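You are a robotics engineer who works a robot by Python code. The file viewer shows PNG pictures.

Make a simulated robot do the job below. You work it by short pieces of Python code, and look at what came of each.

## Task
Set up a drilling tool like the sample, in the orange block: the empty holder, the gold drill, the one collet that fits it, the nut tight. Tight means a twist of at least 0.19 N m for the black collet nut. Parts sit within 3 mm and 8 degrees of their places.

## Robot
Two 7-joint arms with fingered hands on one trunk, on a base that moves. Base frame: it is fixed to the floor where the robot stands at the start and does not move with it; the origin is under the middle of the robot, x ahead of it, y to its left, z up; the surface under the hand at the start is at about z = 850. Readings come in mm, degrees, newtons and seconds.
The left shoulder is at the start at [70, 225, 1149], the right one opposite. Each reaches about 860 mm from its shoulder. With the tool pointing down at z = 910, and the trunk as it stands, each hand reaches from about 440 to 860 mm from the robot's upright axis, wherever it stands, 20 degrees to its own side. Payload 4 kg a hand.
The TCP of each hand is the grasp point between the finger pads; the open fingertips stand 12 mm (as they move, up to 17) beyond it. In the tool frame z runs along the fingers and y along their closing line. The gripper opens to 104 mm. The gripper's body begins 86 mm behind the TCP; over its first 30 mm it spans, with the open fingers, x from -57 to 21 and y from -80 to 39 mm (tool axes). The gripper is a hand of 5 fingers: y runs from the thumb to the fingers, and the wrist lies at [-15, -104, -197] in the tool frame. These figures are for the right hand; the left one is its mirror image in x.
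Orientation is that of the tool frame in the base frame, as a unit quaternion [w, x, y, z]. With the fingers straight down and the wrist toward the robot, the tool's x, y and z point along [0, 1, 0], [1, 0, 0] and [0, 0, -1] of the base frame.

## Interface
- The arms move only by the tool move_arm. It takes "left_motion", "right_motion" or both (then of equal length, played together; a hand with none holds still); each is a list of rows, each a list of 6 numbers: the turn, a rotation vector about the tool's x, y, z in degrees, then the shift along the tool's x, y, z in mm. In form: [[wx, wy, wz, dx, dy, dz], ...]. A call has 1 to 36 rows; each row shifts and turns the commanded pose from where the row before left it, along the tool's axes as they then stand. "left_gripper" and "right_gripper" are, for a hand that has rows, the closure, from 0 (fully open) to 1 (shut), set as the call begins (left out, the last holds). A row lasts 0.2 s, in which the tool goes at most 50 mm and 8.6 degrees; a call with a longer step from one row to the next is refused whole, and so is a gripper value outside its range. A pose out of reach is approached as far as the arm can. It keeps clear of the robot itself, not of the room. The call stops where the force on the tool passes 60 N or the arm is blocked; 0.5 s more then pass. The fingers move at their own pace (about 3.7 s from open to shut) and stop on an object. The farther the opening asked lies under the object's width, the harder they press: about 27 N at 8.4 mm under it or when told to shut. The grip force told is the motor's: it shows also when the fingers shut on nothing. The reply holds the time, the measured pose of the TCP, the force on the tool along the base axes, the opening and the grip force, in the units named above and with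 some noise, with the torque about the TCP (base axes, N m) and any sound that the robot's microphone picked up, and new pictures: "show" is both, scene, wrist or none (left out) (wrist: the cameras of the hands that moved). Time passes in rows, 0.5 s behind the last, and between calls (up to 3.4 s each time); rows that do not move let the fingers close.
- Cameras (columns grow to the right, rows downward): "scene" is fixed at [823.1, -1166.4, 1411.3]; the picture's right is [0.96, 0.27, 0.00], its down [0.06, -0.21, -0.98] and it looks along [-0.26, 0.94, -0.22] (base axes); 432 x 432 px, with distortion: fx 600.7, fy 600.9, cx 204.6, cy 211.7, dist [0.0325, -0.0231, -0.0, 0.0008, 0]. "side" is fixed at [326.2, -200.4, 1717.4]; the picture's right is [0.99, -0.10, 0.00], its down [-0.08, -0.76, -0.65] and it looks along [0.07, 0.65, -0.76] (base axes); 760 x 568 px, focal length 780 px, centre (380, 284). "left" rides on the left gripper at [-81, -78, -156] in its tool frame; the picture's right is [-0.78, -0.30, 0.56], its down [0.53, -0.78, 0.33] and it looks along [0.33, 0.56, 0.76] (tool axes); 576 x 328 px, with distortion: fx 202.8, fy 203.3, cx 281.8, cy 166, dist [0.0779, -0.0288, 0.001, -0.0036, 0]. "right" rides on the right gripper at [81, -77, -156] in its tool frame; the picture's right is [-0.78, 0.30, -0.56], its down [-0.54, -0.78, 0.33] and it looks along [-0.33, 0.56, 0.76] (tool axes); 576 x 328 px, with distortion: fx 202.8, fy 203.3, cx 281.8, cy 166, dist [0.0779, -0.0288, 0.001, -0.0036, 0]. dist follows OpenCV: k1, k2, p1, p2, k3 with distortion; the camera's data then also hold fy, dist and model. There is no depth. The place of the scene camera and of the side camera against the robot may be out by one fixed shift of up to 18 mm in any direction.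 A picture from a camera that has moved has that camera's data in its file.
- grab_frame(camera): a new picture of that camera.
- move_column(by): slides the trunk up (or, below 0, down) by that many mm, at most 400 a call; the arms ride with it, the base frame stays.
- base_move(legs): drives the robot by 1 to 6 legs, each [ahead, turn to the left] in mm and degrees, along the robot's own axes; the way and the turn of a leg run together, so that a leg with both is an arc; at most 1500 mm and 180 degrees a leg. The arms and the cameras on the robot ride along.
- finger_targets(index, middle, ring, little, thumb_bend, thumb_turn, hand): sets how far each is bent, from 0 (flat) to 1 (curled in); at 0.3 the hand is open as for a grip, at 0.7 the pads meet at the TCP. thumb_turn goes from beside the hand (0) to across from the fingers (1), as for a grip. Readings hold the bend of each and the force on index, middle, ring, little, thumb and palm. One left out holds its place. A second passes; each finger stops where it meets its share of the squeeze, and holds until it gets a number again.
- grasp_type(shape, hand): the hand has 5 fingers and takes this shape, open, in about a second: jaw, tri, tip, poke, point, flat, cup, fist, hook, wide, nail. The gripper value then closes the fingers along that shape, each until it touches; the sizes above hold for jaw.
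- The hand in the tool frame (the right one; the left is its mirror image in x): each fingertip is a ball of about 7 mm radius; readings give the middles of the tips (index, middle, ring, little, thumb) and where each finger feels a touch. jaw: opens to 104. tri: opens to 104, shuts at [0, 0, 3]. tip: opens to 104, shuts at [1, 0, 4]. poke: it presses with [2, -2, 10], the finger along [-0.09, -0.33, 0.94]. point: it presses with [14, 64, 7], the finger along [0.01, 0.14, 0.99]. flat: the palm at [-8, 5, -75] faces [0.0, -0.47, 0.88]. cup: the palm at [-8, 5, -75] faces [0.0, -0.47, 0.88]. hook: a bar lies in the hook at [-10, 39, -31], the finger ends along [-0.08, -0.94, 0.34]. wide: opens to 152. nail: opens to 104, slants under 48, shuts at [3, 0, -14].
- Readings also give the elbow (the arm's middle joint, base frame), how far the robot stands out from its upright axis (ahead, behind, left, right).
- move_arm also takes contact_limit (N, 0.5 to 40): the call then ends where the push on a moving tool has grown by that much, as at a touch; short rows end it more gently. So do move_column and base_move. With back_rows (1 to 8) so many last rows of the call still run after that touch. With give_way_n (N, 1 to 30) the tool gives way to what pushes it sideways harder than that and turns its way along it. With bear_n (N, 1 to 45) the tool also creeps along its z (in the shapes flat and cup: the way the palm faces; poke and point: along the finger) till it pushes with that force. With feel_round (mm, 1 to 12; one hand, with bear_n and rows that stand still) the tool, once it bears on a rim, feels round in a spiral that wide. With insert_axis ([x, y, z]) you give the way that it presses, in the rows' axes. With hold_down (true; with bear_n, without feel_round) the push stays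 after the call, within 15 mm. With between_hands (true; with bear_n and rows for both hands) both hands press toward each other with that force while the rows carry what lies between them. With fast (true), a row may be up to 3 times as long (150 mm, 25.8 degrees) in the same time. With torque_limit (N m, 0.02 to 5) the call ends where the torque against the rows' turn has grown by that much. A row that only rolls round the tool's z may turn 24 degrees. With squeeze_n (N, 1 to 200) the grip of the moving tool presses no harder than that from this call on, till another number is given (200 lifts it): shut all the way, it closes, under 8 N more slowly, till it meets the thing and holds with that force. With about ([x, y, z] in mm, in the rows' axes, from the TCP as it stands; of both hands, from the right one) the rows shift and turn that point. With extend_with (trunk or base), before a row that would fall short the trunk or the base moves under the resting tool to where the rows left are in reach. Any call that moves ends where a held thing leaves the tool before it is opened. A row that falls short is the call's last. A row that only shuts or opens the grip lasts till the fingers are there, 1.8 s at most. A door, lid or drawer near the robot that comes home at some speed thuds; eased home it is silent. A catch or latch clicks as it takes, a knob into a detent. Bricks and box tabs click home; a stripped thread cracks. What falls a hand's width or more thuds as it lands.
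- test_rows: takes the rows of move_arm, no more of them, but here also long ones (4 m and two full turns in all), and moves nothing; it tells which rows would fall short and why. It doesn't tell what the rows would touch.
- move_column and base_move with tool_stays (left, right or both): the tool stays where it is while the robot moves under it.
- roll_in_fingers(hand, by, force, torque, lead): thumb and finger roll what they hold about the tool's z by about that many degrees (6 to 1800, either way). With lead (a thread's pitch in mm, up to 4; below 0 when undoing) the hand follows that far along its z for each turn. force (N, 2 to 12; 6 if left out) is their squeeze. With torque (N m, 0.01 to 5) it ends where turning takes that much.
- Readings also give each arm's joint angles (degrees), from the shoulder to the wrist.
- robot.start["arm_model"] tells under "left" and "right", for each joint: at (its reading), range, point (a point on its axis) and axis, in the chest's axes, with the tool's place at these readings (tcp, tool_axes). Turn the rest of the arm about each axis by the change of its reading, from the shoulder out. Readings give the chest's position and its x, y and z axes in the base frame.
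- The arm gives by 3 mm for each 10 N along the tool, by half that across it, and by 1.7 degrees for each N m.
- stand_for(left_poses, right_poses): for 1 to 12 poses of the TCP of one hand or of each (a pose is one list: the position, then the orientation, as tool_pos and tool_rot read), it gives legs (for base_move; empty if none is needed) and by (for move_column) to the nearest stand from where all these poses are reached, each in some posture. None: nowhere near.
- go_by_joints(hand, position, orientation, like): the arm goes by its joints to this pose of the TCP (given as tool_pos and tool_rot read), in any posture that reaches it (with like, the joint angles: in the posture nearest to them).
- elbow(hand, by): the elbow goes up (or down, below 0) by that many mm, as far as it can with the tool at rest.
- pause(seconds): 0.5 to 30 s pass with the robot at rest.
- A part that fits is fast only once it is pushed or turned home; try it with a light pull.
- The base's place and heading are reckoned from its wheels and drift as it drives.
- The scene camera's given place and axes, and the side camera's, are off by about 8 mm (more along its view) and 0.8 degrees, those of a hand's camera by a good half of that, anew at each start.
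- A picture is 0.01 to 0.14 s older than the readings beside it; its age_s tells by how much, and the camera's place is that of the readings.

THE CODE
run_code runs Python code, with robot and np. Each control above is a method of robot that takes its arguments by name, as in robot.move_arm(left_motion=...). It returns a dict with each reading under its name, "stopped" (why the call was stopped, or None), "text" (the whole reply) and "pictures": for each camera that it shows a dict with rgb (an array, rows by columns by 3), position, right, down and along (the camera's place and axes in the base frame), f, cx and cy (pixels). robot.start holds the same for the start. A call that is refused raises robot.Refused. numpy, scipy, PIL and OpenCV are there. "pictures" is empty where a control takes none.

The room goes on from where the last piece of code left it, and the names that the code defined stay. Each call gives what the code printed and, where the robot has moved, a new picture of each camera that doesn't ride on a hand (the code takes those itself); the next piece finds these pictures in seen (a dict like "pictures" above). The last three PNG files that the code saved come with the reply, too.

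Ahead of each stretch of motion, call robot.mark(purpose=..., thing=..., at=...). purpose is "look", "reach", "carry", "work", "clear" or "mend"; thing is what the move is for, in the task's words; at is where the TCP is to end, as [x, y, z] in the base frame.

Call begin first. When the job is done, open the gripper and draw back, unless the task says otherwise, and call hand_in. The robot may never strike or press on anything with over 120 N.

Request:
begin()

```text
The code runs in /workdir/runs/start0.
t: 0.0
left_tool_pos: [300.1, 411.5, 1187.3]
left_tool_rot: [-0.001, 0.707, 0.707, 0.001]
left_ft_force: [-0.4, 0.1, -0.2]
left_torque: [-0.02, 0.0, 0.02]
left_grip_width: 103.6
left_gripper_force: 0.0
left_shape: jaw
left_bend: [0.3, 0.3, 0.3, 0.3, 0.3, 0.97]
left_finger forces: [0.0, 0.1, 0.0, 0.1, 0.0, 0.1]
left_fingertips: [[-5.9, 58.2, 2.6], [11.5, 59.0, 3.8], [28.0, 59.8, 0.3], [42.9, 57.0, -18.9], [0.4, -58.9, 1.9]]
left_joint angles: [59.5, 125.0, -21.7, 124.5, 119.5, -76.2, 17.3]
left_elbow: [-77.6, 499.6, 1258.3]
right_tool_pos: [571.8, 11.9, 1209.8]
right_tool_rot: [0.0, 0.707, 0.707, -0.001]
right_ft_force: [0.8, -0.1, -0.1]
right_torque: [0.02, -0.02, -0.01]
right_grip_width: 103.6
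right_gripper_force: 0.0
right_shape: jaw
right_bend: [0.3, 0.3, 0.3, 0.3, 0.3, 0.97]
right_finger forces: [0.0, 0.0, 0.1, 0.0, 0.1, 0.1]
right_fingertips: [[6.5, 58.2, 3.5], [-10.7, 59.4, 4.3], [-27.7, 59.2, -0.5], [-43.1, 57.1, -19.1], [0.2, -58.8, 2.6]]
right_joint angles: [115.6, 11.8, -78.8, 77.9, -102.8, 96.1, -115.6]
right_elbow: [364.4, -272.8, 1295.5]
trunk travel left (down, up): [-644.0, 296.0]
robot x, y, heading: [-0.8, 2.7, 0.2]
stands out: [647.0, 270.0, 576.0, 344.0]
chest position: [-0.2, 0.2, 1147.9]
chest axes: [[1.0, 0.0, -0.0001], [0.0, 1.0, -0.0002], [0.0001, 0.0002, 1.0]]
at 0 s; pictures: scene, side
```

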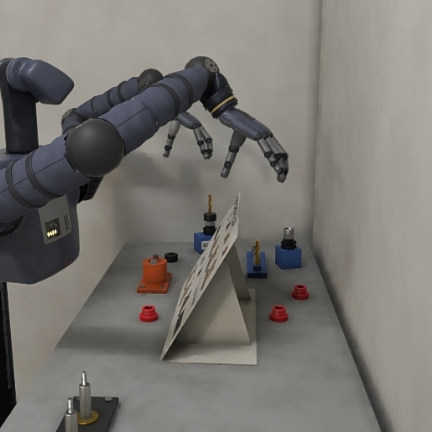

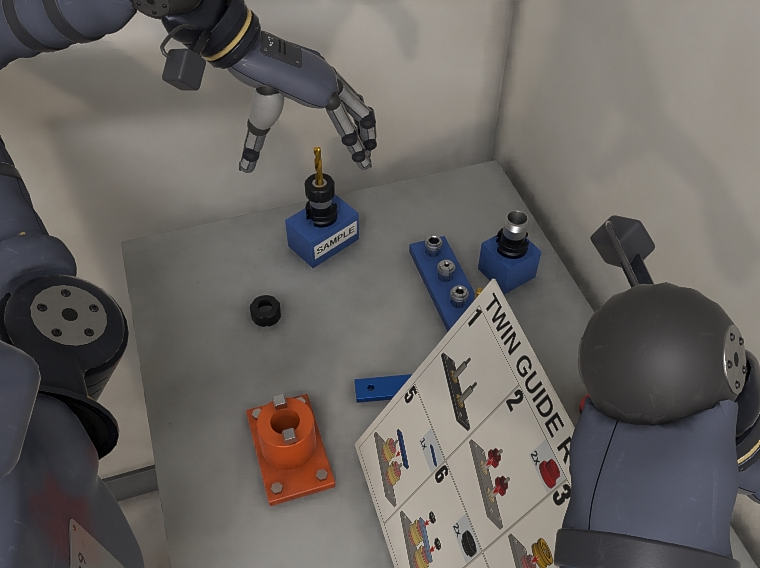

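```python
from PIL import Image
import cv2, json
print(robot.start.keys())
print(robot.start['arm_model'])
P={}
for c in ['scene','side','left','right']:
    r=robot.grab_frame(camera=c)
    p=r['pictures'][c]; P[c]=p
    print(c,{k:v for k,v in p.items() if k!='rgb'})
def save(p,name,box=None,s=2):
    im=Image.fromarray(np.array(p['rgb'],dtype=np.uint8))
    if box: im=im.crop(box)
    im=im.resize((int(im.width*s),int(im.height*s)),Image.LANCZOS); im.save(name)
save(P['left'],'l.png');save(P['right'],'r.png');save(P['scene'],'s.png',(100,170,340,370),5)
```

```text
dict_keys(['stopped', 'text', 't', 'left_tool_pos', 'left_tool_rot', 'left_ft_force', 'left_torque', 'left_grip_width', 'left_gripper_force', 'left_shape', 'left_bend', 'left_finger forces', 'left_fingertips', 'left_joint angles', 'left_elbow', 'right_tool_pos', 'right_tool_rot', 'right_ft_force', 'right_torque', 'right_grip_width', 'right_gripper_force', 'right_shape', 'right_bend', 'right_finger forces', 'right_fingertips', 'right_joint angles', 'right_elbow', 'trunk travel left (down, up)', 'robot x, y, heading', 'stands out', 'chest position', 'chest axes', 'pictures', 'arm_model'])
{'left': {'at': [59.46, 125.04, -21.69, 124.5, 119.54, -76.2, 17.3], 'range': [[-66.0, 170.0], [-23.0, 147.0], [-147.0, 147.0], [2.0, 144.0], [-164.0, 164.0], [-115.0, 115.0], [-172.0, 172.0]], 'point': [[69.8, 154.8, 0.1], [69.8, 224.8, 0.1], [20.9, 305.9, 29.0], [-78.7, 499.2, 109.3], [9.1, 486.4, 157.9], [195.5, 425.5, 235.5], [228.6, 425.6, 191.6]], 'axis': [[0.0, -1.0, -0.0002], [0.508, -0.0002, 0.8614], [0.4945, -0.8187, -0.2918], [0.4676, 0.5336, -0.7047], [-0.8839, 0.289, -0.3677], [-0.2371, -0.9546, -0.1804], [-0.6024, -0.0012, 0.7982]], 'slides': [False, False, False, False, False, False, False], 'tcp': [300.1, 410.8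, 38.3], 'tool_axes': [[-0.0003, 1.0, 0.0013], [1.0, 0.0003, 0.0007], [0.0007, 0.0013, -1.0]]}, 'right': {'at': [115.59, 11.79, -78.8, 77.95, -102.81, 96.12, -115.65], 'range': [[-66.0, 170.0], [-23.0, 147.0], [-147.0, 147.0], [2.0, 144.0], [-164.0, 164.0], [-115.0, 115.0], [-172.0, 172.0]], 'point': [[69.8, -155.2, 0.0], [69.8, -225.2, 0.0], [157.3, -245.4, 41.9], [363.1, -273.5, 144.8], [407.7, -192.5, 186.2], [466.5, -3.6, 258.8], [499.6, -3.5, 214.8]], 'axis': [[0.0, -1.0, -0.0002], [0.432, 0.0002, -0.9019], [0.8828, -0.2044, 0.4229], [-0.4596, -0.1902, 0.8675], [0.2791, 0.8964, 0.3444], [-0.7203, 0.4326, -0.5422], [0.6017, 0.0007, -0.7987]], 'slides': [False, False, False, False, False, False, False], 'tcp': [570.9, 11.6, 61.5], 'tool_axes': [[-0.0006, 1.0, 0.0004], [1.0, 0.0006, -0.0002], [-0.0002, 0.0004, -1.0]]}}
scene {'position': array([  823.1, -1166.4,  1411.3]), 'right': array([0.9626, 0.2708, 0.    ]), 'down': array([ 0.0595, -0.2117, -0.9755]), 'along': array([-0.2641,  0.9391, -0.2199]), 'f': 600.7, 'cx': 204.6, 'cy': 211.7, 'fy': 600.9, 'dist': array([ 0.0325, -0.0231, -0.    ,  0.0008,  0.    ]), 'model': 'radial', 'age_s': 0.073}
side {'position': array([ 326.2, -200.4, 1717.4]), 'right': array([ 0.9949, -0.1008,  0.    ]), 'down': array([-0.0765, -0.7555, -0.6506]), 'along': array([ 0.0656,  0.6473, -0.7594]), 'f': 780.3, 'cx': 380.0, 'cy': 284.0, 'age_s': 0.096}
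left {'position': array([ 221.1,  328. , 1342.6]), 'right': array([-0.2957, -0.7752, -0.5582]), 'down': array([-0.7757,  0.5359, -0.3333]), 'along': array([ 0.5576,  0.3345, -0.7598]), 'f': 202.8, 'cx': 281.8, 'cy': 166.0, 'fy': 203.3, 'dist': array([ 0.0779, -0.0288,  0.001 , -0.0036,  0.    ]), 'model': 'radial', 'age_s': 0.044}
right {'position': array([ 492.6,   92.4, 1367.3]), 'right': array([ 0.2974, -0.7766,  0.5554]), 'down': array([-0.7773, -0.5347, -0.3314]), 'along': array([ 0.5544, -0.3332, -0.7627]), 'f': 202.8, 'cx': 281.8, 'cy': 166.0, 'fy': 203.3, 'dist': array([ 0.0779, -0.0288,  0.001 , -0.0036,  0.    ]), 'model': 'radial', 'age_s': 0.021}
at 0 s; pictures: l.png, r.png, s.png
```

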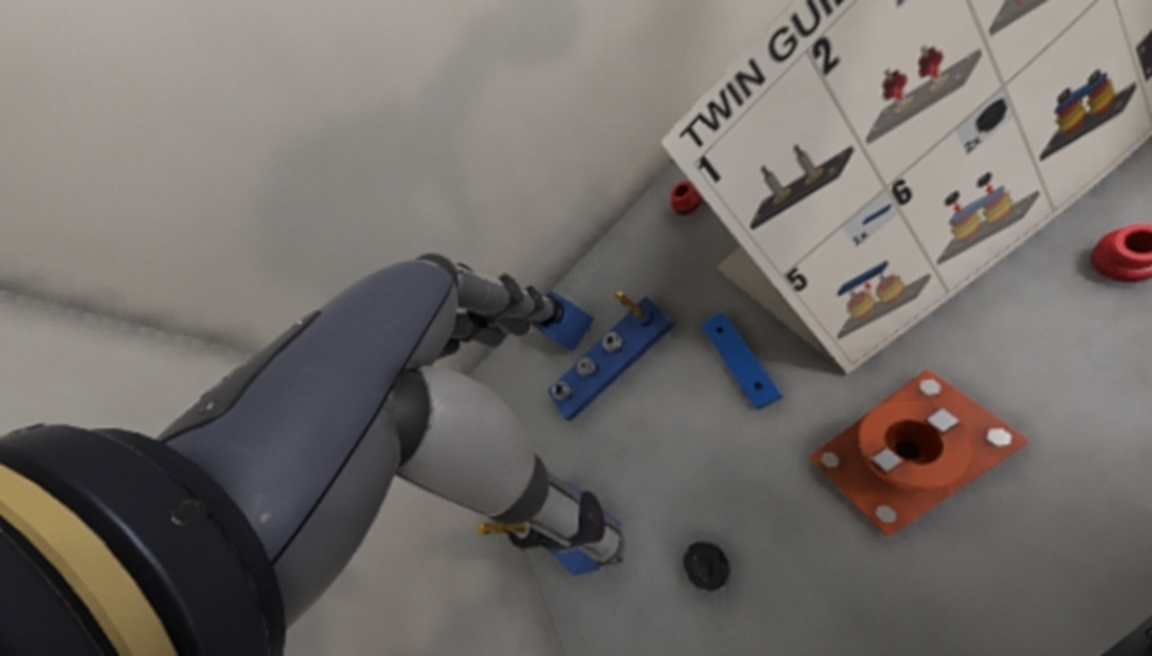

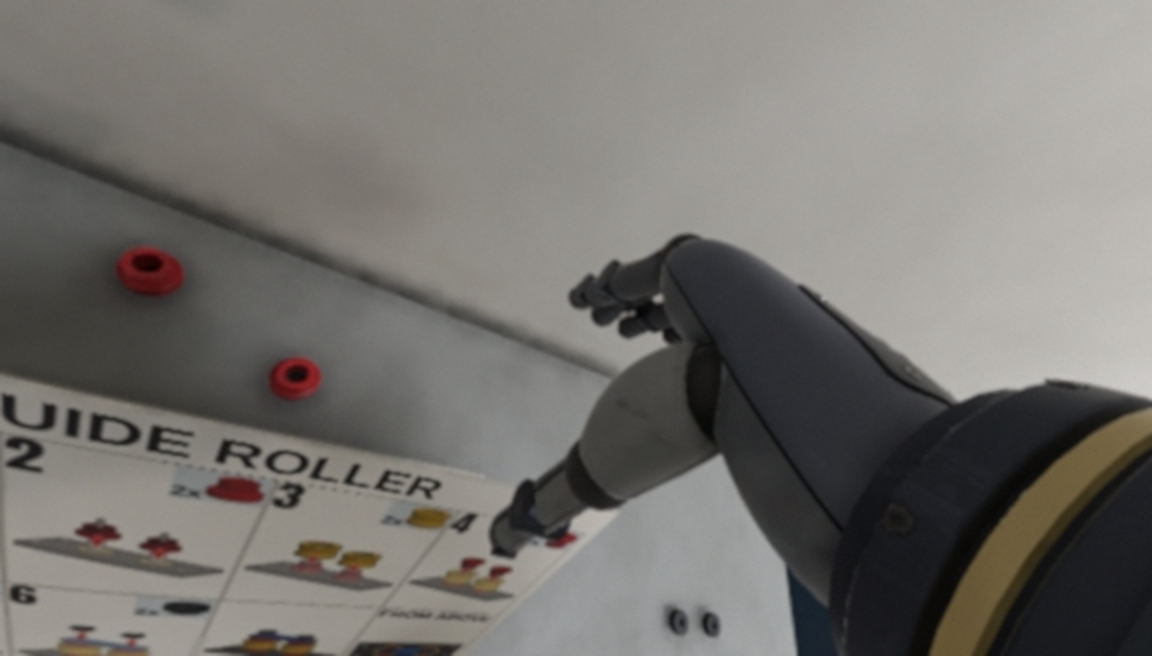

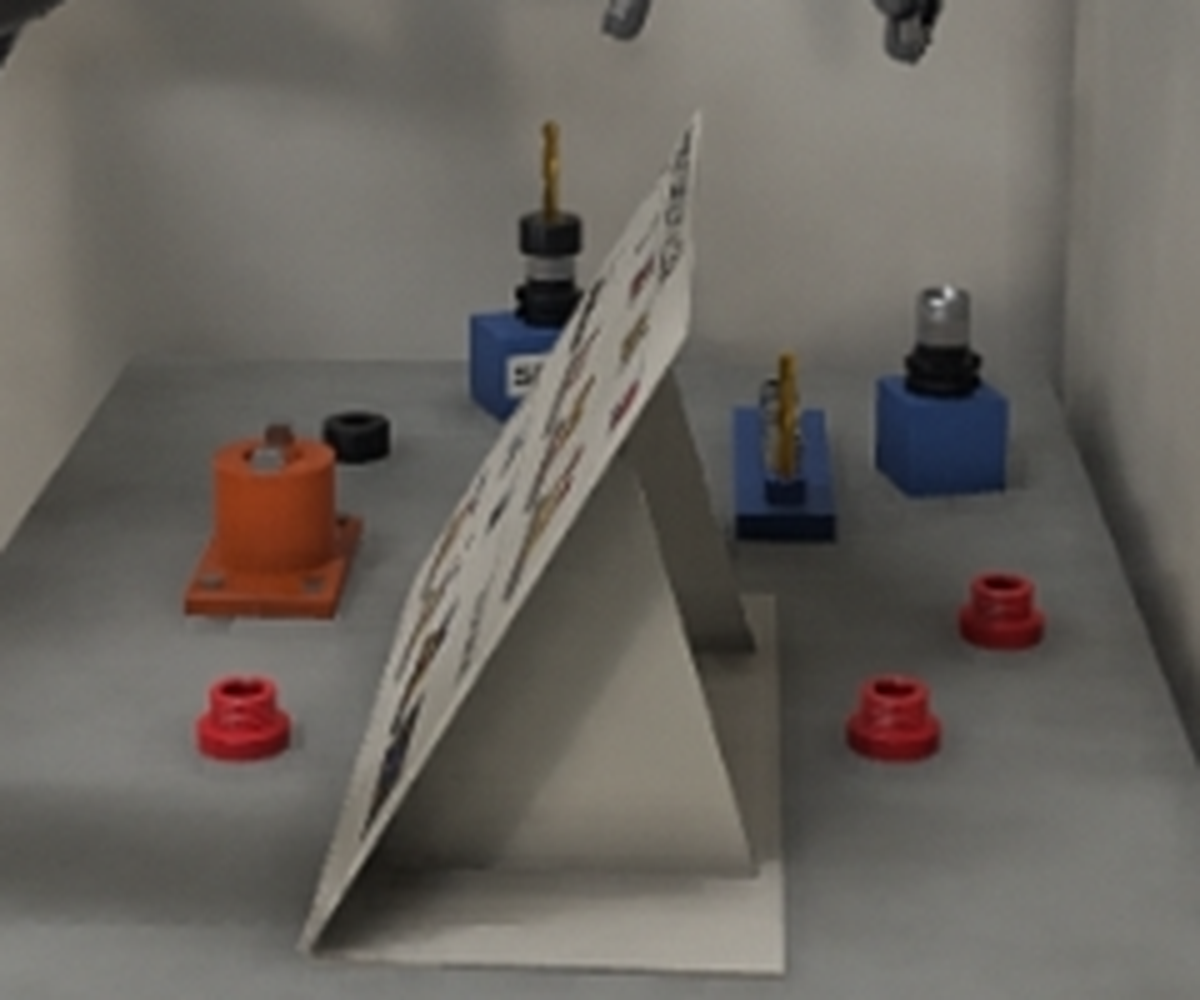

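```python
def avg(c,n=8):
    ims=[];pos=[];R=[]
    for i in range(n):
        p=robot.grab_frame(camera=c)['pictures'][c]
        ims.append(np.array(p['rgb'],dtype=float)); pos.append(p['position']); R.append([p['right'],p['down'],p['along']])
    q=dict(p); q['rgb']=np.mean(ims,0); q['position']=np.mean(pos,0)
    R=np.mean(R,0); u,s_,vt=np.linalg.svd(R); R=u@vt
    q['right'],q['down'],q['along']=R
    return q
def save(p,name,box=None,s=2,gam=1.0,grid=0):
    a=np.clip(np.array(p['rgb'],dtype=float)/255,0,1)**gam*255
    im=Image.fromarray(a.astype(np.uint8))
    if box is None: box=(0,0,im.width,im.height)
    im=im.crop(box)
    im=im.resize((int(im.width*s),int(im.height*s)),Image.BICUBIC)
    if grid:
        from PIL import ImageDraw
        d=ImageDraw.Draw(im)
        for x in range((box[0]//grid+1)*grid,box[2],grid):
            X=(x-box[0]+0.5)*s; d.line([X,0,X,8],fill=(0,255,0)); d.text((X+2,8),str(x),fill=(0,255,0))
            for y in range((box[1]//grid+1)*grid,box[3],grid):
                Y=(y-box[1]+0.5)*s; d.ellipse([X-1,Y-1,X+1,Y+1],fill=(0,255,0))
        for y in range((box[1]//grid+1)*grid,box[3],grid):
            Y=(y-box[1]+0.5)*s; d.line([0,Y,8,Y],fill=(0,255,0)); d.text((10,Y-5),str(y),fill=(0,255,0))
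    im.save(name); return im
A={c:avg(c,12) for c in ['scene','side','left']}
save(A['side'],'a.png',(400,195,550,335),8,0.8,10)
save(A['side'],'b.png',(240,135,370,335),6,0.7,10)
save(A['side'],'c.png',(235,385,345,510),8,0.8,10)
```

```text
at 0 s; pictures: a.png, b.png, c.png
```

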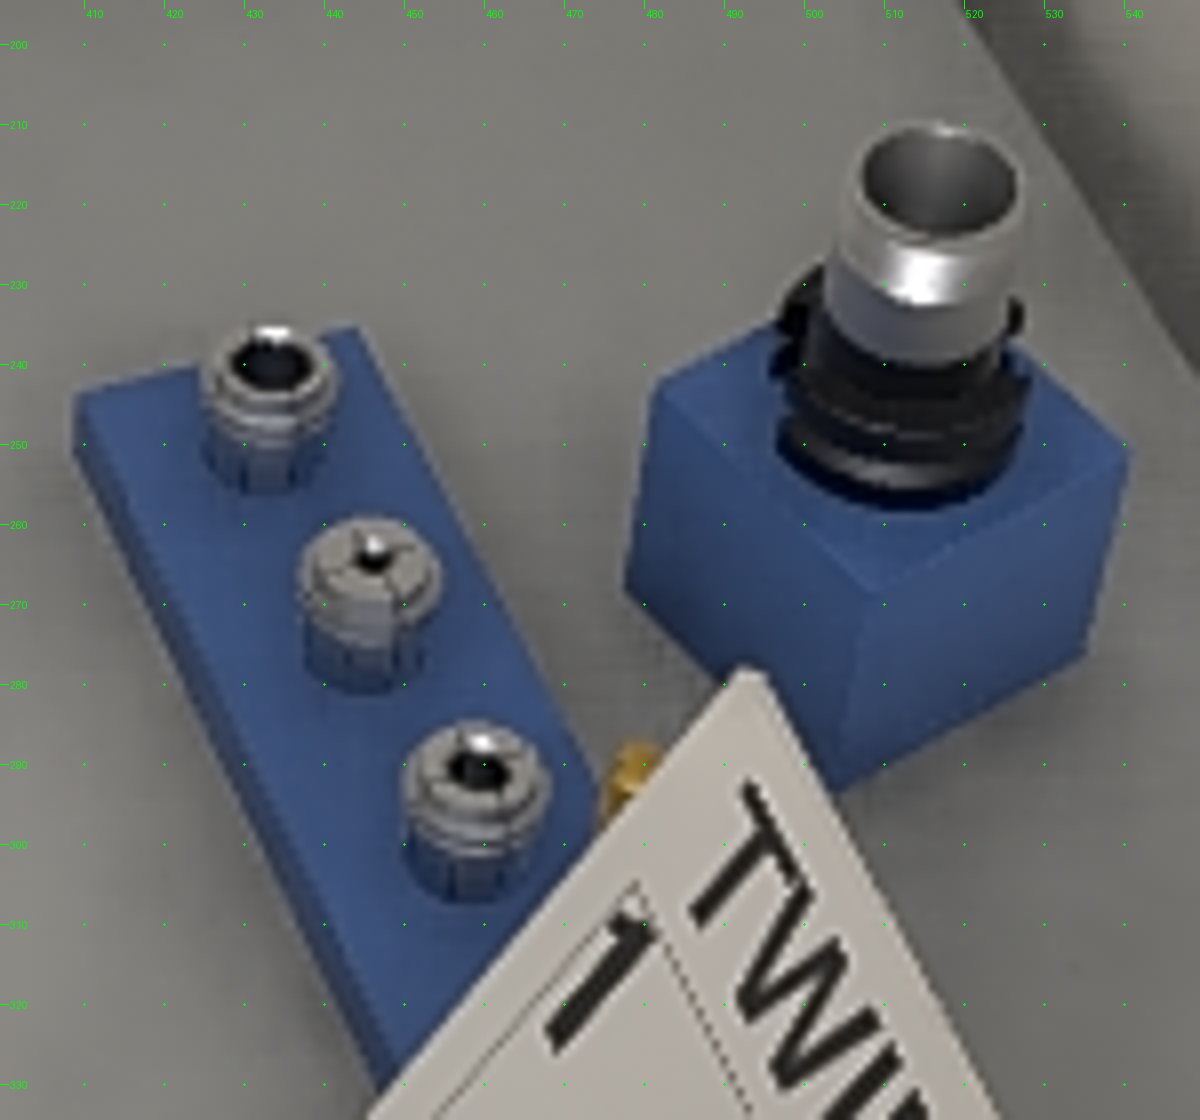

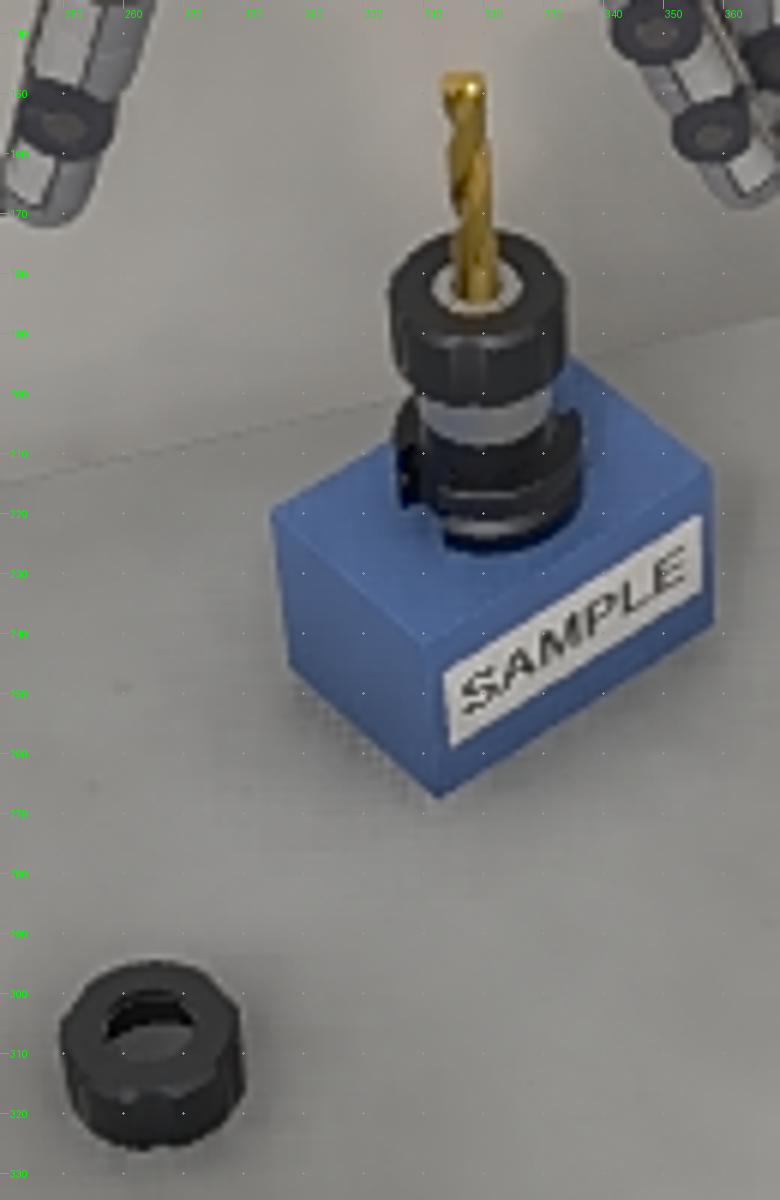

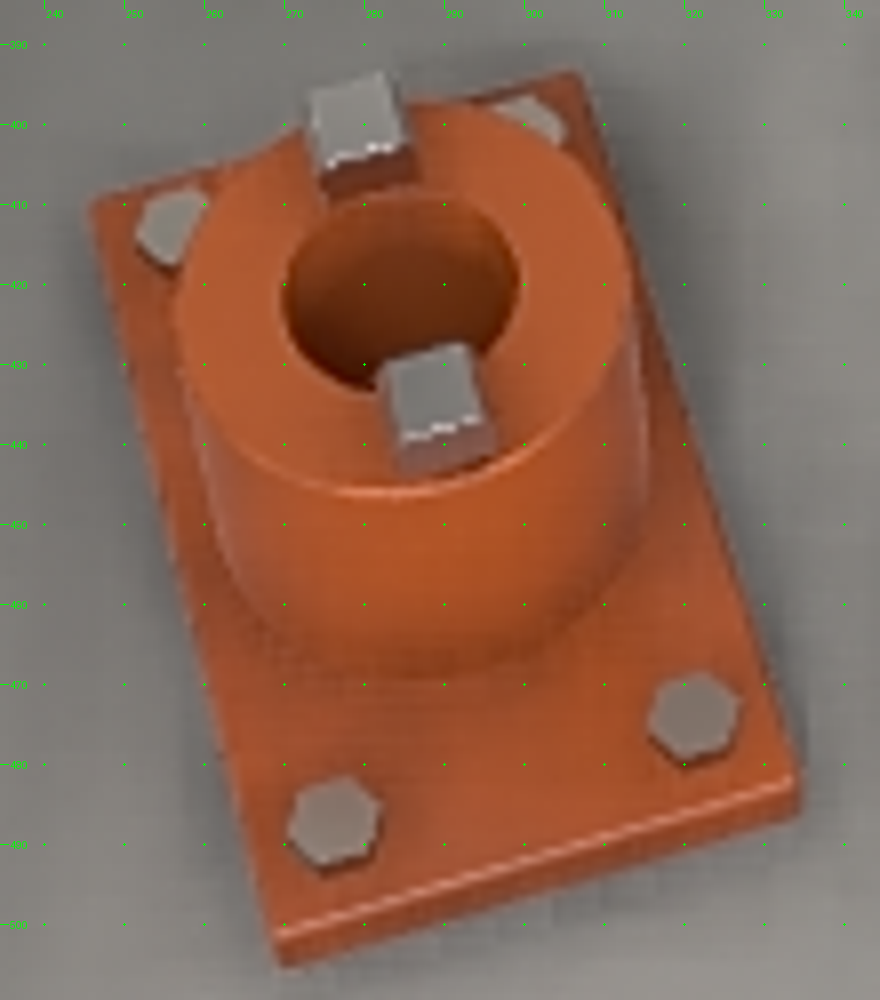

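```python
save(A['scene'],'a.png',(235,215,315,290),14,0.7,5)
save(A['scene'],'b.png',(130,185,230,300),10,0.7,5)
save(A['left'],'c.png',(230,130,350,300),7,0.8,10)
```

```text
at 0 s; pictures: a.png, b.png, c.png
```

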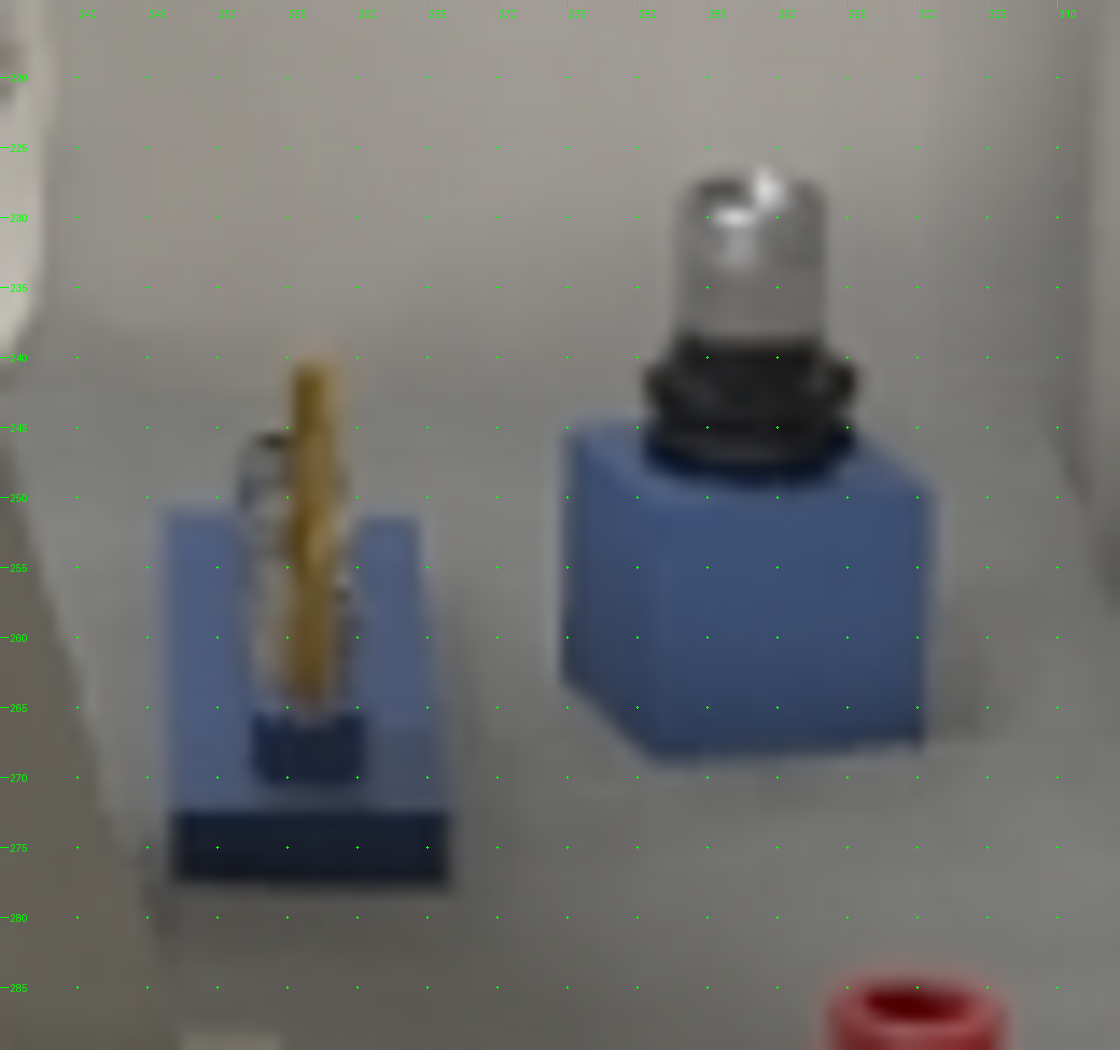

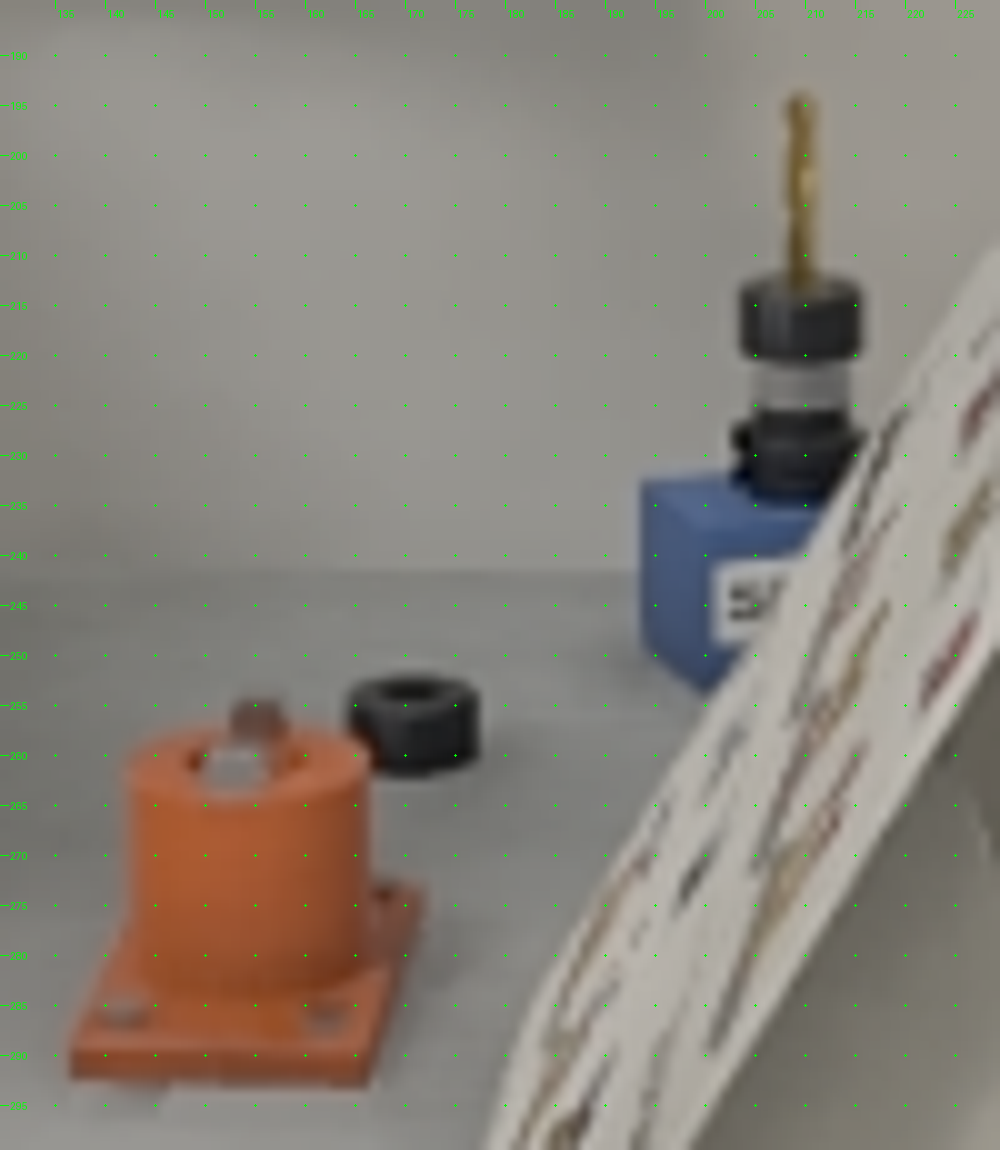

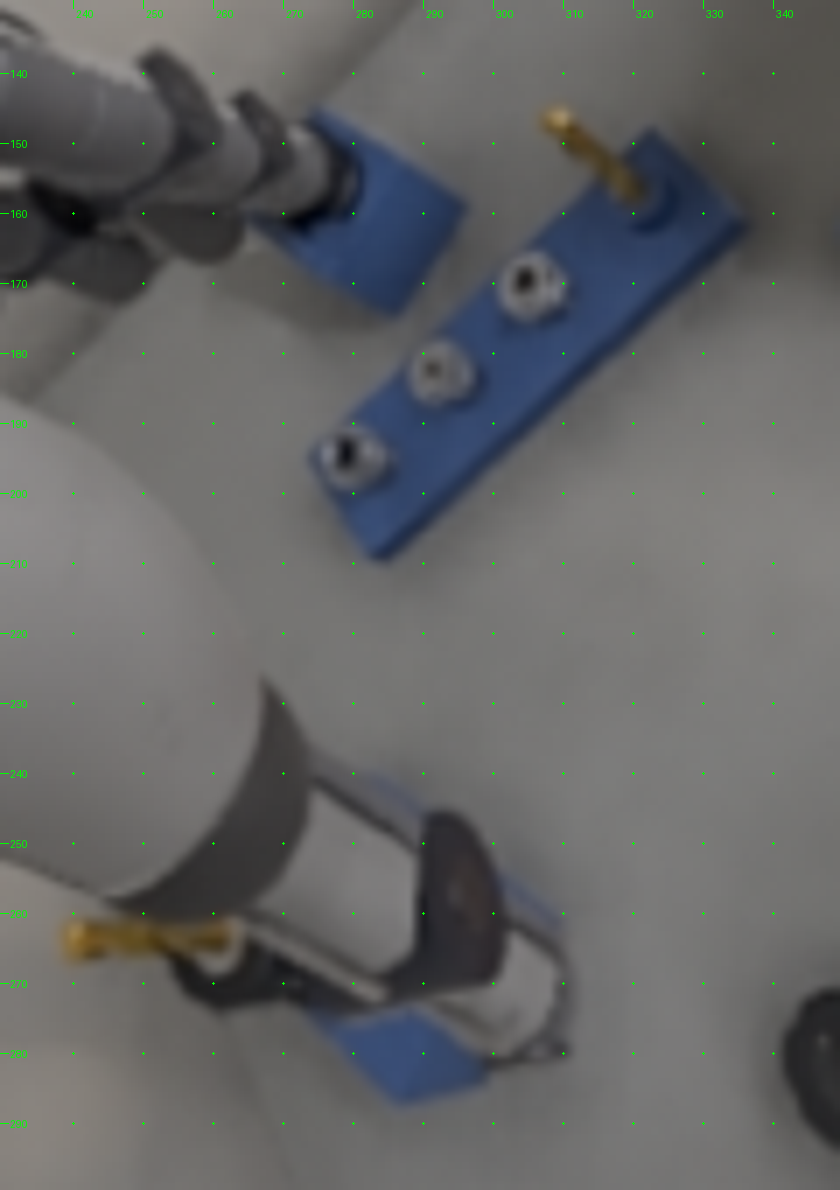

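```python
save(A['left'],'a.png',(330,140,525,305),6,0.8,10)
save(A['side'],'b.png',(485,205,540,270),18,0.45,5)
save(A['side'],'c.png',(340,270,600,568),4,0.8,20)
```

```text
at 0 s; pictures: a.png, b.png, c.png
```

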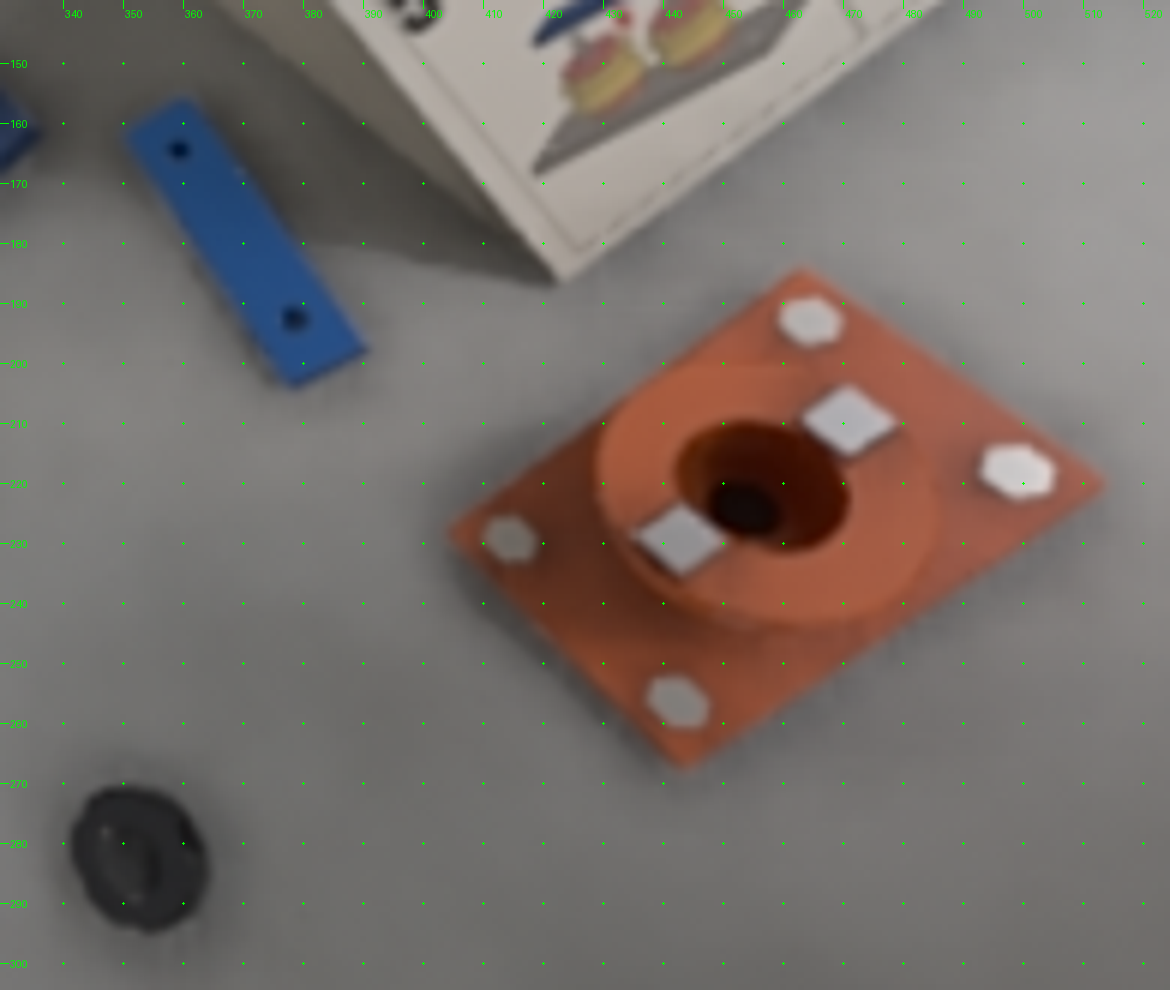

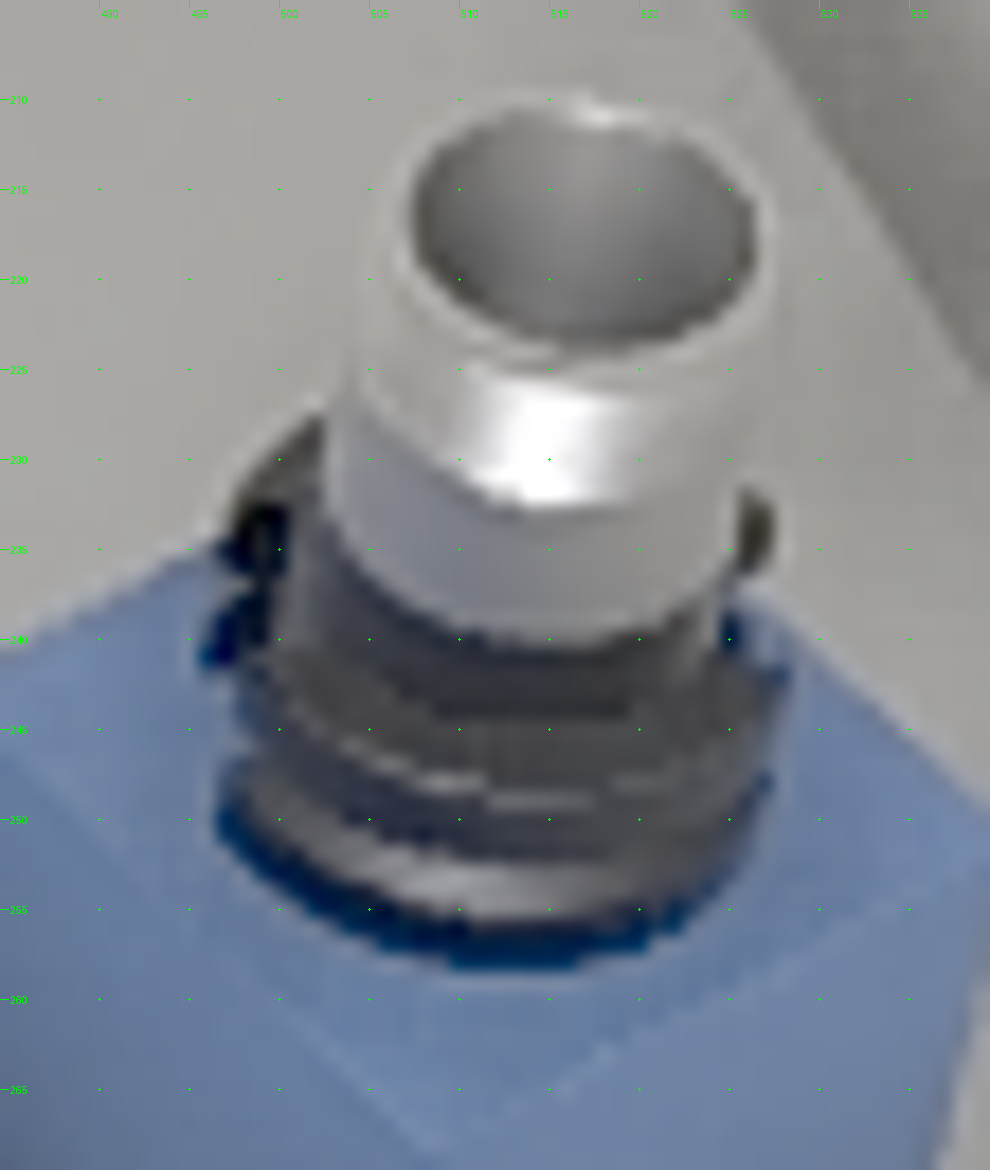

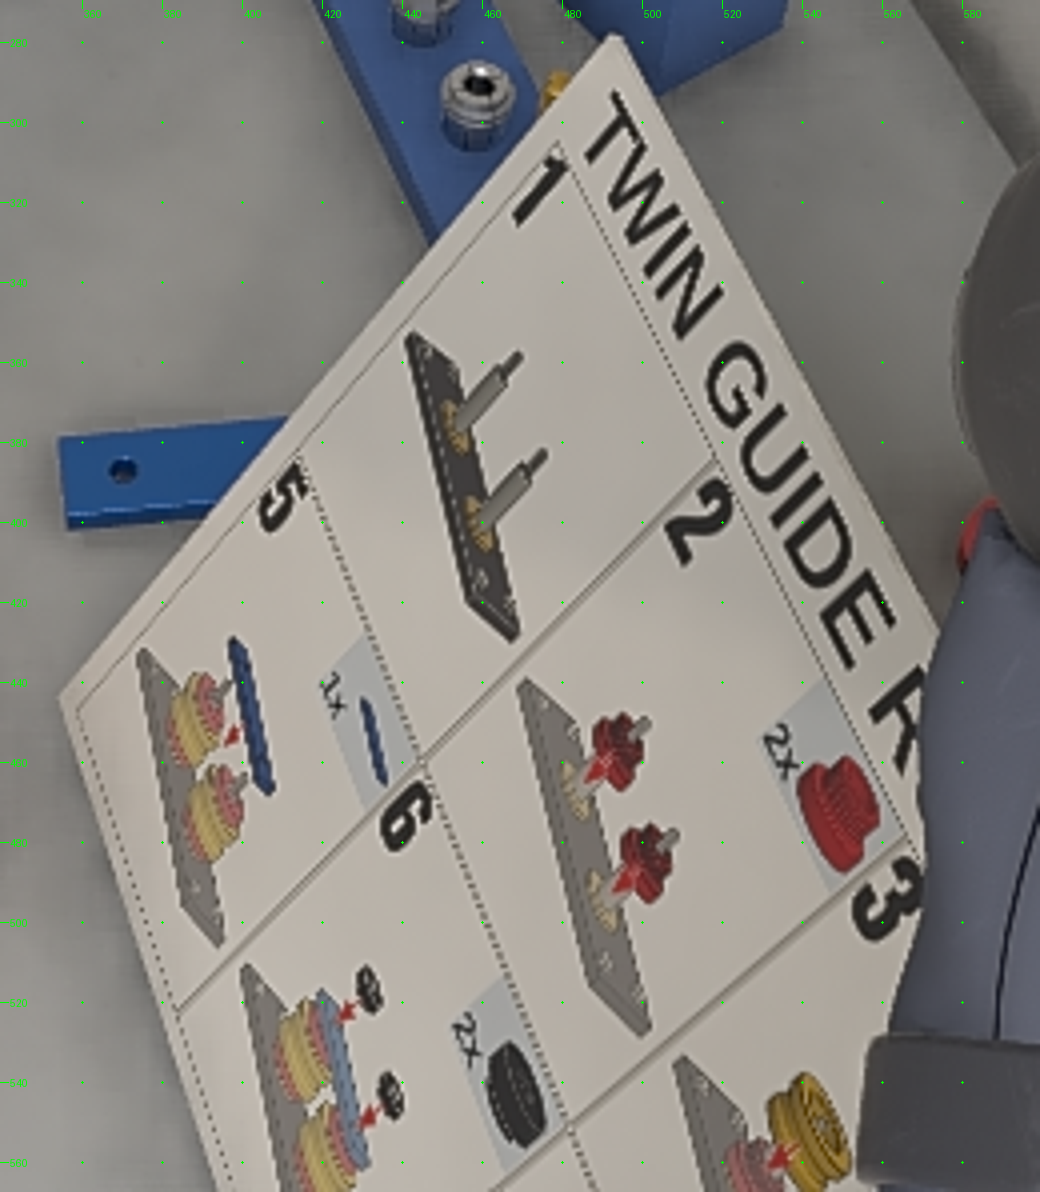

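```python
from scipy.spatial.transform import Rotation as Rot
from scipy.optimize import least_squares
np.set_printoptions(precision=2,suppress=True,linewidth=160)
def qR(q): return Rot.from_quat([q[1],q[2],q[3],q[0]]).as_matrix()
def Rq(R):
    q=Rot.from_matrix(R).as_quat(); return [q[3],q[0],q[1],q[2]]
def cam(p,corr=None):
    R=np.array([p['right'],p['down'],p['along']],float); u,_,vt=np.linalg.svd(R); R=u@vt
    C=np.array(p['position'],float)
    if corr is not None:
        C=C+R.T@corr[:3]; R=Rot.from_rotvec(np.radians(corr[3:6])).as_matrix()@R
    return R,C
def proj(p,X,corr=None):
    R,C=cam(p,corr); x=(np.atleast_2d(X)-C)@R.T; a=x[:,0]/x[:,2]; b=x[:,1]/x[:,2]
    if 'dist' in p:
        k1,k2,p1,p2,k3=p['dist']; r2=a*a+b*b; f=1+k1*r2+k2*r2**2+k3*r2**3
        a,b=a*f+2*p1*a*b+p2*(r2+2*a*a), b*f+p1*(r2+2*b*b)+2*p2*a*b
    o=np.stack([p['f']*a+p['cx'],p.get('fy',p['f'])*b+p['cy']],1)
    if 'dist' not in p: o=o-0.5
    return o[0] if np.ndim(X)==1 else o
def ray(p,uv,corr=None):
    R,C=cam(p,corr); uv=np.array(uv,float)
    if 'dist' not in p: uv=uv+0.5
    K=np.array([[p['f'],0,p['cx']],[0,p.get('fy',p['f']),p['cy']],[0,0,1]])
    n=cv2.undistortPointsIter(uv.reshape(1,1,2),K,np.array(p.get('dist',np.zeros(5)),float),None,None,(3,100,1e-9)).ravel() if hasattr(cv2,'undistortPointsIter') else cv2.undistortPoints(uv.reshape(1,1,2),K,np.array(p.get('dist',np.zeros(5)),float)).ravel()
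    d=R.T@np.array([n[0],n[1],1]); return C,d/np.linalg.norm(d)
def onz(p,uv,z,corr=None):
    C,d=ray(p,uv,corr); return C+d*(z-C[2])/d[2]
V={'side0':('side',A['side']),'scene0':('scene',A['scene']),'left0':('left',A['left'])}
OBS=[]
def ob(view,box,s,sig=0.6,**k):
    for n,(X,Y) in k.items(): OBS.append((view,n,np.array([box[0]+X/s-0.5,box[1]+Y/s-0.5]),sig))
ob('side0',(235,385),8,oNW=(88,203),oNE=(580,70),oSE=(800,773),oSW=(272,937),bSW=(334,819),bSE=(693,714),bNW=(178,226),kN=(356,118),kS=(432,391),hole=(401,291))
ob('left0',(330,140),6,oSE=(803,265),oSW=(1108,483),oNW=(686,770),oNE=(446,532),bSE=(811,320),bSW=(1018,471),bNW=(678,701),kS=(849,420),kN=(680,540),hole=(762,486),cardB=(563,283),strip=(294,318))
ob('scene0',(130,185),10,oSW=(70,1047),oSE=(370,1055),oNE=(425,885),kS=(237,755),kN=(259,703),stip=(800,93),nut=(412,690),hole=(248,762))
ob('side0',(240,135),6,stip=(464,82),nut=(151,1026))
ob('left0',(230,130),7,stip=(70,940),dtip=(555,118),c1=(345,452),c2=(433,368),c3=(524,279),rNW=(376,560),rNE=(308,457),rSE=(652,127),rSW=(748,216),hbSW=(467,207),hbNW=(397,317),htSW=(318,105))
ob('side0',(400,195),8,dtip=(638,752),c1=(271,362),c2=(373,554),c3=(478,763),rNW=(78,397),rNE=(355,326),htNW=(657,385),htSW=(876,592),htSE=(1131,455),hbNW=(624,585),hbSE=(1086,652),hbSW=(838,793),htop=(940,181))
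ob('scene0',(235,215),14,dtip=(316,358),rNW=(162,512),rNE=(418,517),rSW=(172,812),rSE=(448,813),htNW=(566,432),htSW=(660,500),htSE=(932,487),hbNW=(563,682),hbSW=(657,763),hbSE=(924,745),htop=(752,193))
ob('side0',(340,270),4,cardB=(59,697),strip=(123,469),cardT=(613,35))
ob('left0',(0,0),2,sig=1,cardT=(662,143))
FIX={}
CORR={c:np.zeros(6) for c in ['side','scene','left']}
def tri(obs):
    M=np.zeros((3,3));b=np.zeros(3)
    for v,uv in obs:
        C,d=ray(V[v][1],uv,CORR[V[v][0]]); Q=np.eye(3)-np.outer(d,d); M+=Q;b+=Q@C
    return np.linalg.solve(M,b)
def BA(verbose=True):
    global PT
    names=sorted({o[1] for o in OBS if o[1] not in FIX and sum(1 for q in OBS if q[1]==o[1])>1})
    X0=[tri([(o[0],o[2]) for o in OBS if o[1]==n]) for n in names]
    cs=list(CORR)
    use=[o for o in OBS if o[1] in names or o[1] in FIX]
    def un(x):
        return {c:x[6*i:6*i+6] for i,c in enumerate(cs)},{**dict(zip(names,x[6*len(cs):].reshape(-1,3))),**FIX}
    def res(x):
        co,pt=un(x); r=[]
        for v in V:
            oo=[o for o in use if o[0]==v]
            if oo: r.append(((proj(V[v][1],np.array([pt[o[1]] for o in oo]),co[V[v][0]])-np.array([o[2] for o in oo]))/np.array([o[3] for o in oo])[:,None]).ravel())
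        for c in cs: r.append(co[c]/(np.array([3,3,3,.4,.4,.4]) if c in('left','right') else np.array([10,10,12,.6,.6,.6])))
        return np.concatenate(r)
    s=least_squares(res,np.concatenate([CORR[c] for c in cs]+X0),loss='soft_l1',f_scale=2)
    co,PT=un(s.x); CORR.update(co)
    if verbose:
        print(CORR)
        for n in PT: print(n,PT[n],[ (o[0],np.round(proj(V[o[0]][1],PT[n],CORR[V[o[0]][0]])-o[2],1).tolist()) for o in use if o[1]==n])
BA()
r=robot.start
from PIL import ImageDraw
def tips(r,h='left'): return np.array(r[h+'_tool_pos'])+np.array(r[h+'_fingertips'])@qR(r[h+'_tool_rot']).T
for v in V:
    print(v,proj(V[v][1],tips(r),CORR[V[v][0]]),proj(V[v][1],tips(r,'right'),CORR[V[v][0]]))
save(A['side'],'a.png',(230,110,390,185),7,0.7,10)
save(A['scene'],'b.png',(155,120,300,190),8,0.7,10)
```

```text
{'side': array([-8.16,  8.12,  3.94,  0.06, -0.03,  0.44]), 'scene': array([-9.68,  1.47, -2.39,  0.34,  0.42,  0.27]), 'left': array([-1.37, -1.  ,  0.47,  0.37, -0.12,  0.07])}
bNW [219.19 317.68 865.46] [('side0', [0.4, -0.1]), ('left0', [0.2, 0.4])]
bSE [294.68 227.41 865.73] [('side0', [0.1, -0.0]), ('left0', [0.1, 0.1])]
bSW [241.81 215.95 865.05] [('side0', [-0.0, 0.0]), ('left0', [-0.0, -0.0])]
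c1 [473.71 564.36 895.63] [('left0', [-0.0, -0.0]), ('side0', [-0.0, 0.0])]
c2 [485.05 517.07 894.96] [('left0', [-0.2, -0.1]), ('side0', [-0.1, 0.1])]
c3 [495.87 468.36 894.72] [('left0', [0.0, 0.0]), ('side0', [0.0, -0.0])]
cardB [336.56 269.99 853.39] [('left0', [-0.0, -0.0]), ('side0', [-0.0, 0.0])]
cardT [ 484.25  300.31 1112.98] [('side0', [-0.1, 0.1]), ('left0', [-0.7, -0.3])]
dtip [507.43 417.11 956.23] [('left0', [-0.8, -0.4]), ('side0', [-0.3, 0.3]), ('scene0', [0.1, 0.1])]
hbNW [538.44 541.15 854.32] [('left0', [0.0, 0.4]), ('side0', [0.1, 0.1]), ('scene0', [0.0, -0.3])]
hbSE [618.79 517.   855.02] [('side0', [-0.1, 0.1]), ('scene0', [0.2, -0.1])]
hbSW [567.48 489.74 853.86] [('left0', [0.4, -0.3]), ('side0', [-0.2, -0.3]), ('scene0', [0.3, 0.2])]
hole [256.77 272.09 916.99] [('side0', [-0.2, -0.1]), ('left0', [0.0, -0.2]), ('scene0', [0.1, 0.2])]
htNW [538.03 539.2  909.83] [('side0', [-0.1, 0.0]), ('scene0', [0.1, -0.1])]
htSE [617.45 514.17 911.04] [('side0', [0.1, -0.1]), ('scene0', [-0.3, 0.2])]
htSW [566.25 483.37 915.14] [('left0', [12.7, 5.5]), ('side0', [0.8, -0.3]), ('scene0', [-0.1, -0.7])]
htop [577.8  526.97 968.63] [('side0', [-0.1, 0.1]), ('scene0', [0.3, -0.2])]
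kN [251.5  295.96 926.41] [('side0', [-0.1, -0.0]), ('left0', [0.0, -0.1]), ('scene0', [0.2, 0.1])]
kS [261.88 249.33 926.96] [('side0', [0.0, -0.0]), ('left0', [-0.0, -0.0]), ('scene0', [-0.2, 0.0])]
nut [229.41 481.99 873.92] [('scene0', [0.1, -0.0]), ('side0', [-0.0, 0.0])]
oNE [281.68 343.59 861.09] [('side0', [-0.1, -0.2]), ('left0', [0.2, -0.2]), ('scene0', [0.1, 0.3])]
oNW [204.12 326.47 860.03] [('side0', [0.1, -0.0]), ('left0', [0.1, 0.1])]
oSE [309.77 218.49 860.93] [('side0', [0.1, 0.4]), ('left0', [-0.2, 0.3]), ('scene0', [-0.0, -0.6])]
oSW [232.29 201.31 859.28] [('side0', [0.0, -0.1]), ('left0', [-0.0, -0.1]), ('scene0', [-0.3, 0.1])]
rNE [495.55 595.63 870.61] [('left0', [-0.2, 0.0]), ('side0', [0.1, 0.1]), ('scene0', [-0.2, 0.0])]
rNW [441.26 581.43 871.  ] [('left0', [-0.8, -0.4]), ('side0', [-0.2, 0.3]), ('scene0', [-0.1, 0.1])]
rSE [538.4  402.83 869.06] [('left0', [-0.0, -0.0]), ('scene0', [-0.0, 0.0])]
rSW [484.2  388.77 867.76] [('left0', [-0.4, -0.3]), ('scene0', [-0.5, 0.3])]
stip [ 315.46  610.21 1038.71] [('scene0', [0.2, 0.2]), ('side0', [-0.2, -0.2]), ('left0', [0.2, -0.2])]
strip [363.25 346.07 860.53] [('left0', [0.2, 0.2]), ('side0', [0.2, -0.1])]
side0 [[359.36 162.97]
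 [358.82 152.72]
 [358.3  139.8 ]
 [354.22 116.18]
 [243.62 165.13]] [[789.55 480.08]
 [801.67 503.5 ]
 [815.73 524.28]
 [836.23 535.51]
 [629.79 502.48]]
scene0 [[204.82 156.79]
 [206.84 156.39]
 [208.74 154.38]
 [209.25 146.85]
 [165.4  154.53]] [[281.01 176.77]
 [280.21 178.59]
 [278.79 177.58]
 [276.72 169.28]
 [223.86 173.93]]
left0 [[271.14 154.41]
 [259.83 162.79]
 [246.94 168.98]
 [225.18 172.64]
 [304.66 272.79]] [[ 411.18 -129.24]
 [ 404.35 -102.61]
 [ 377.36  -40.55]
 [ 267.29  186.7 ]
 [ 295.58  139.11]]
at 0 s; pictures: a.png, b.png
```

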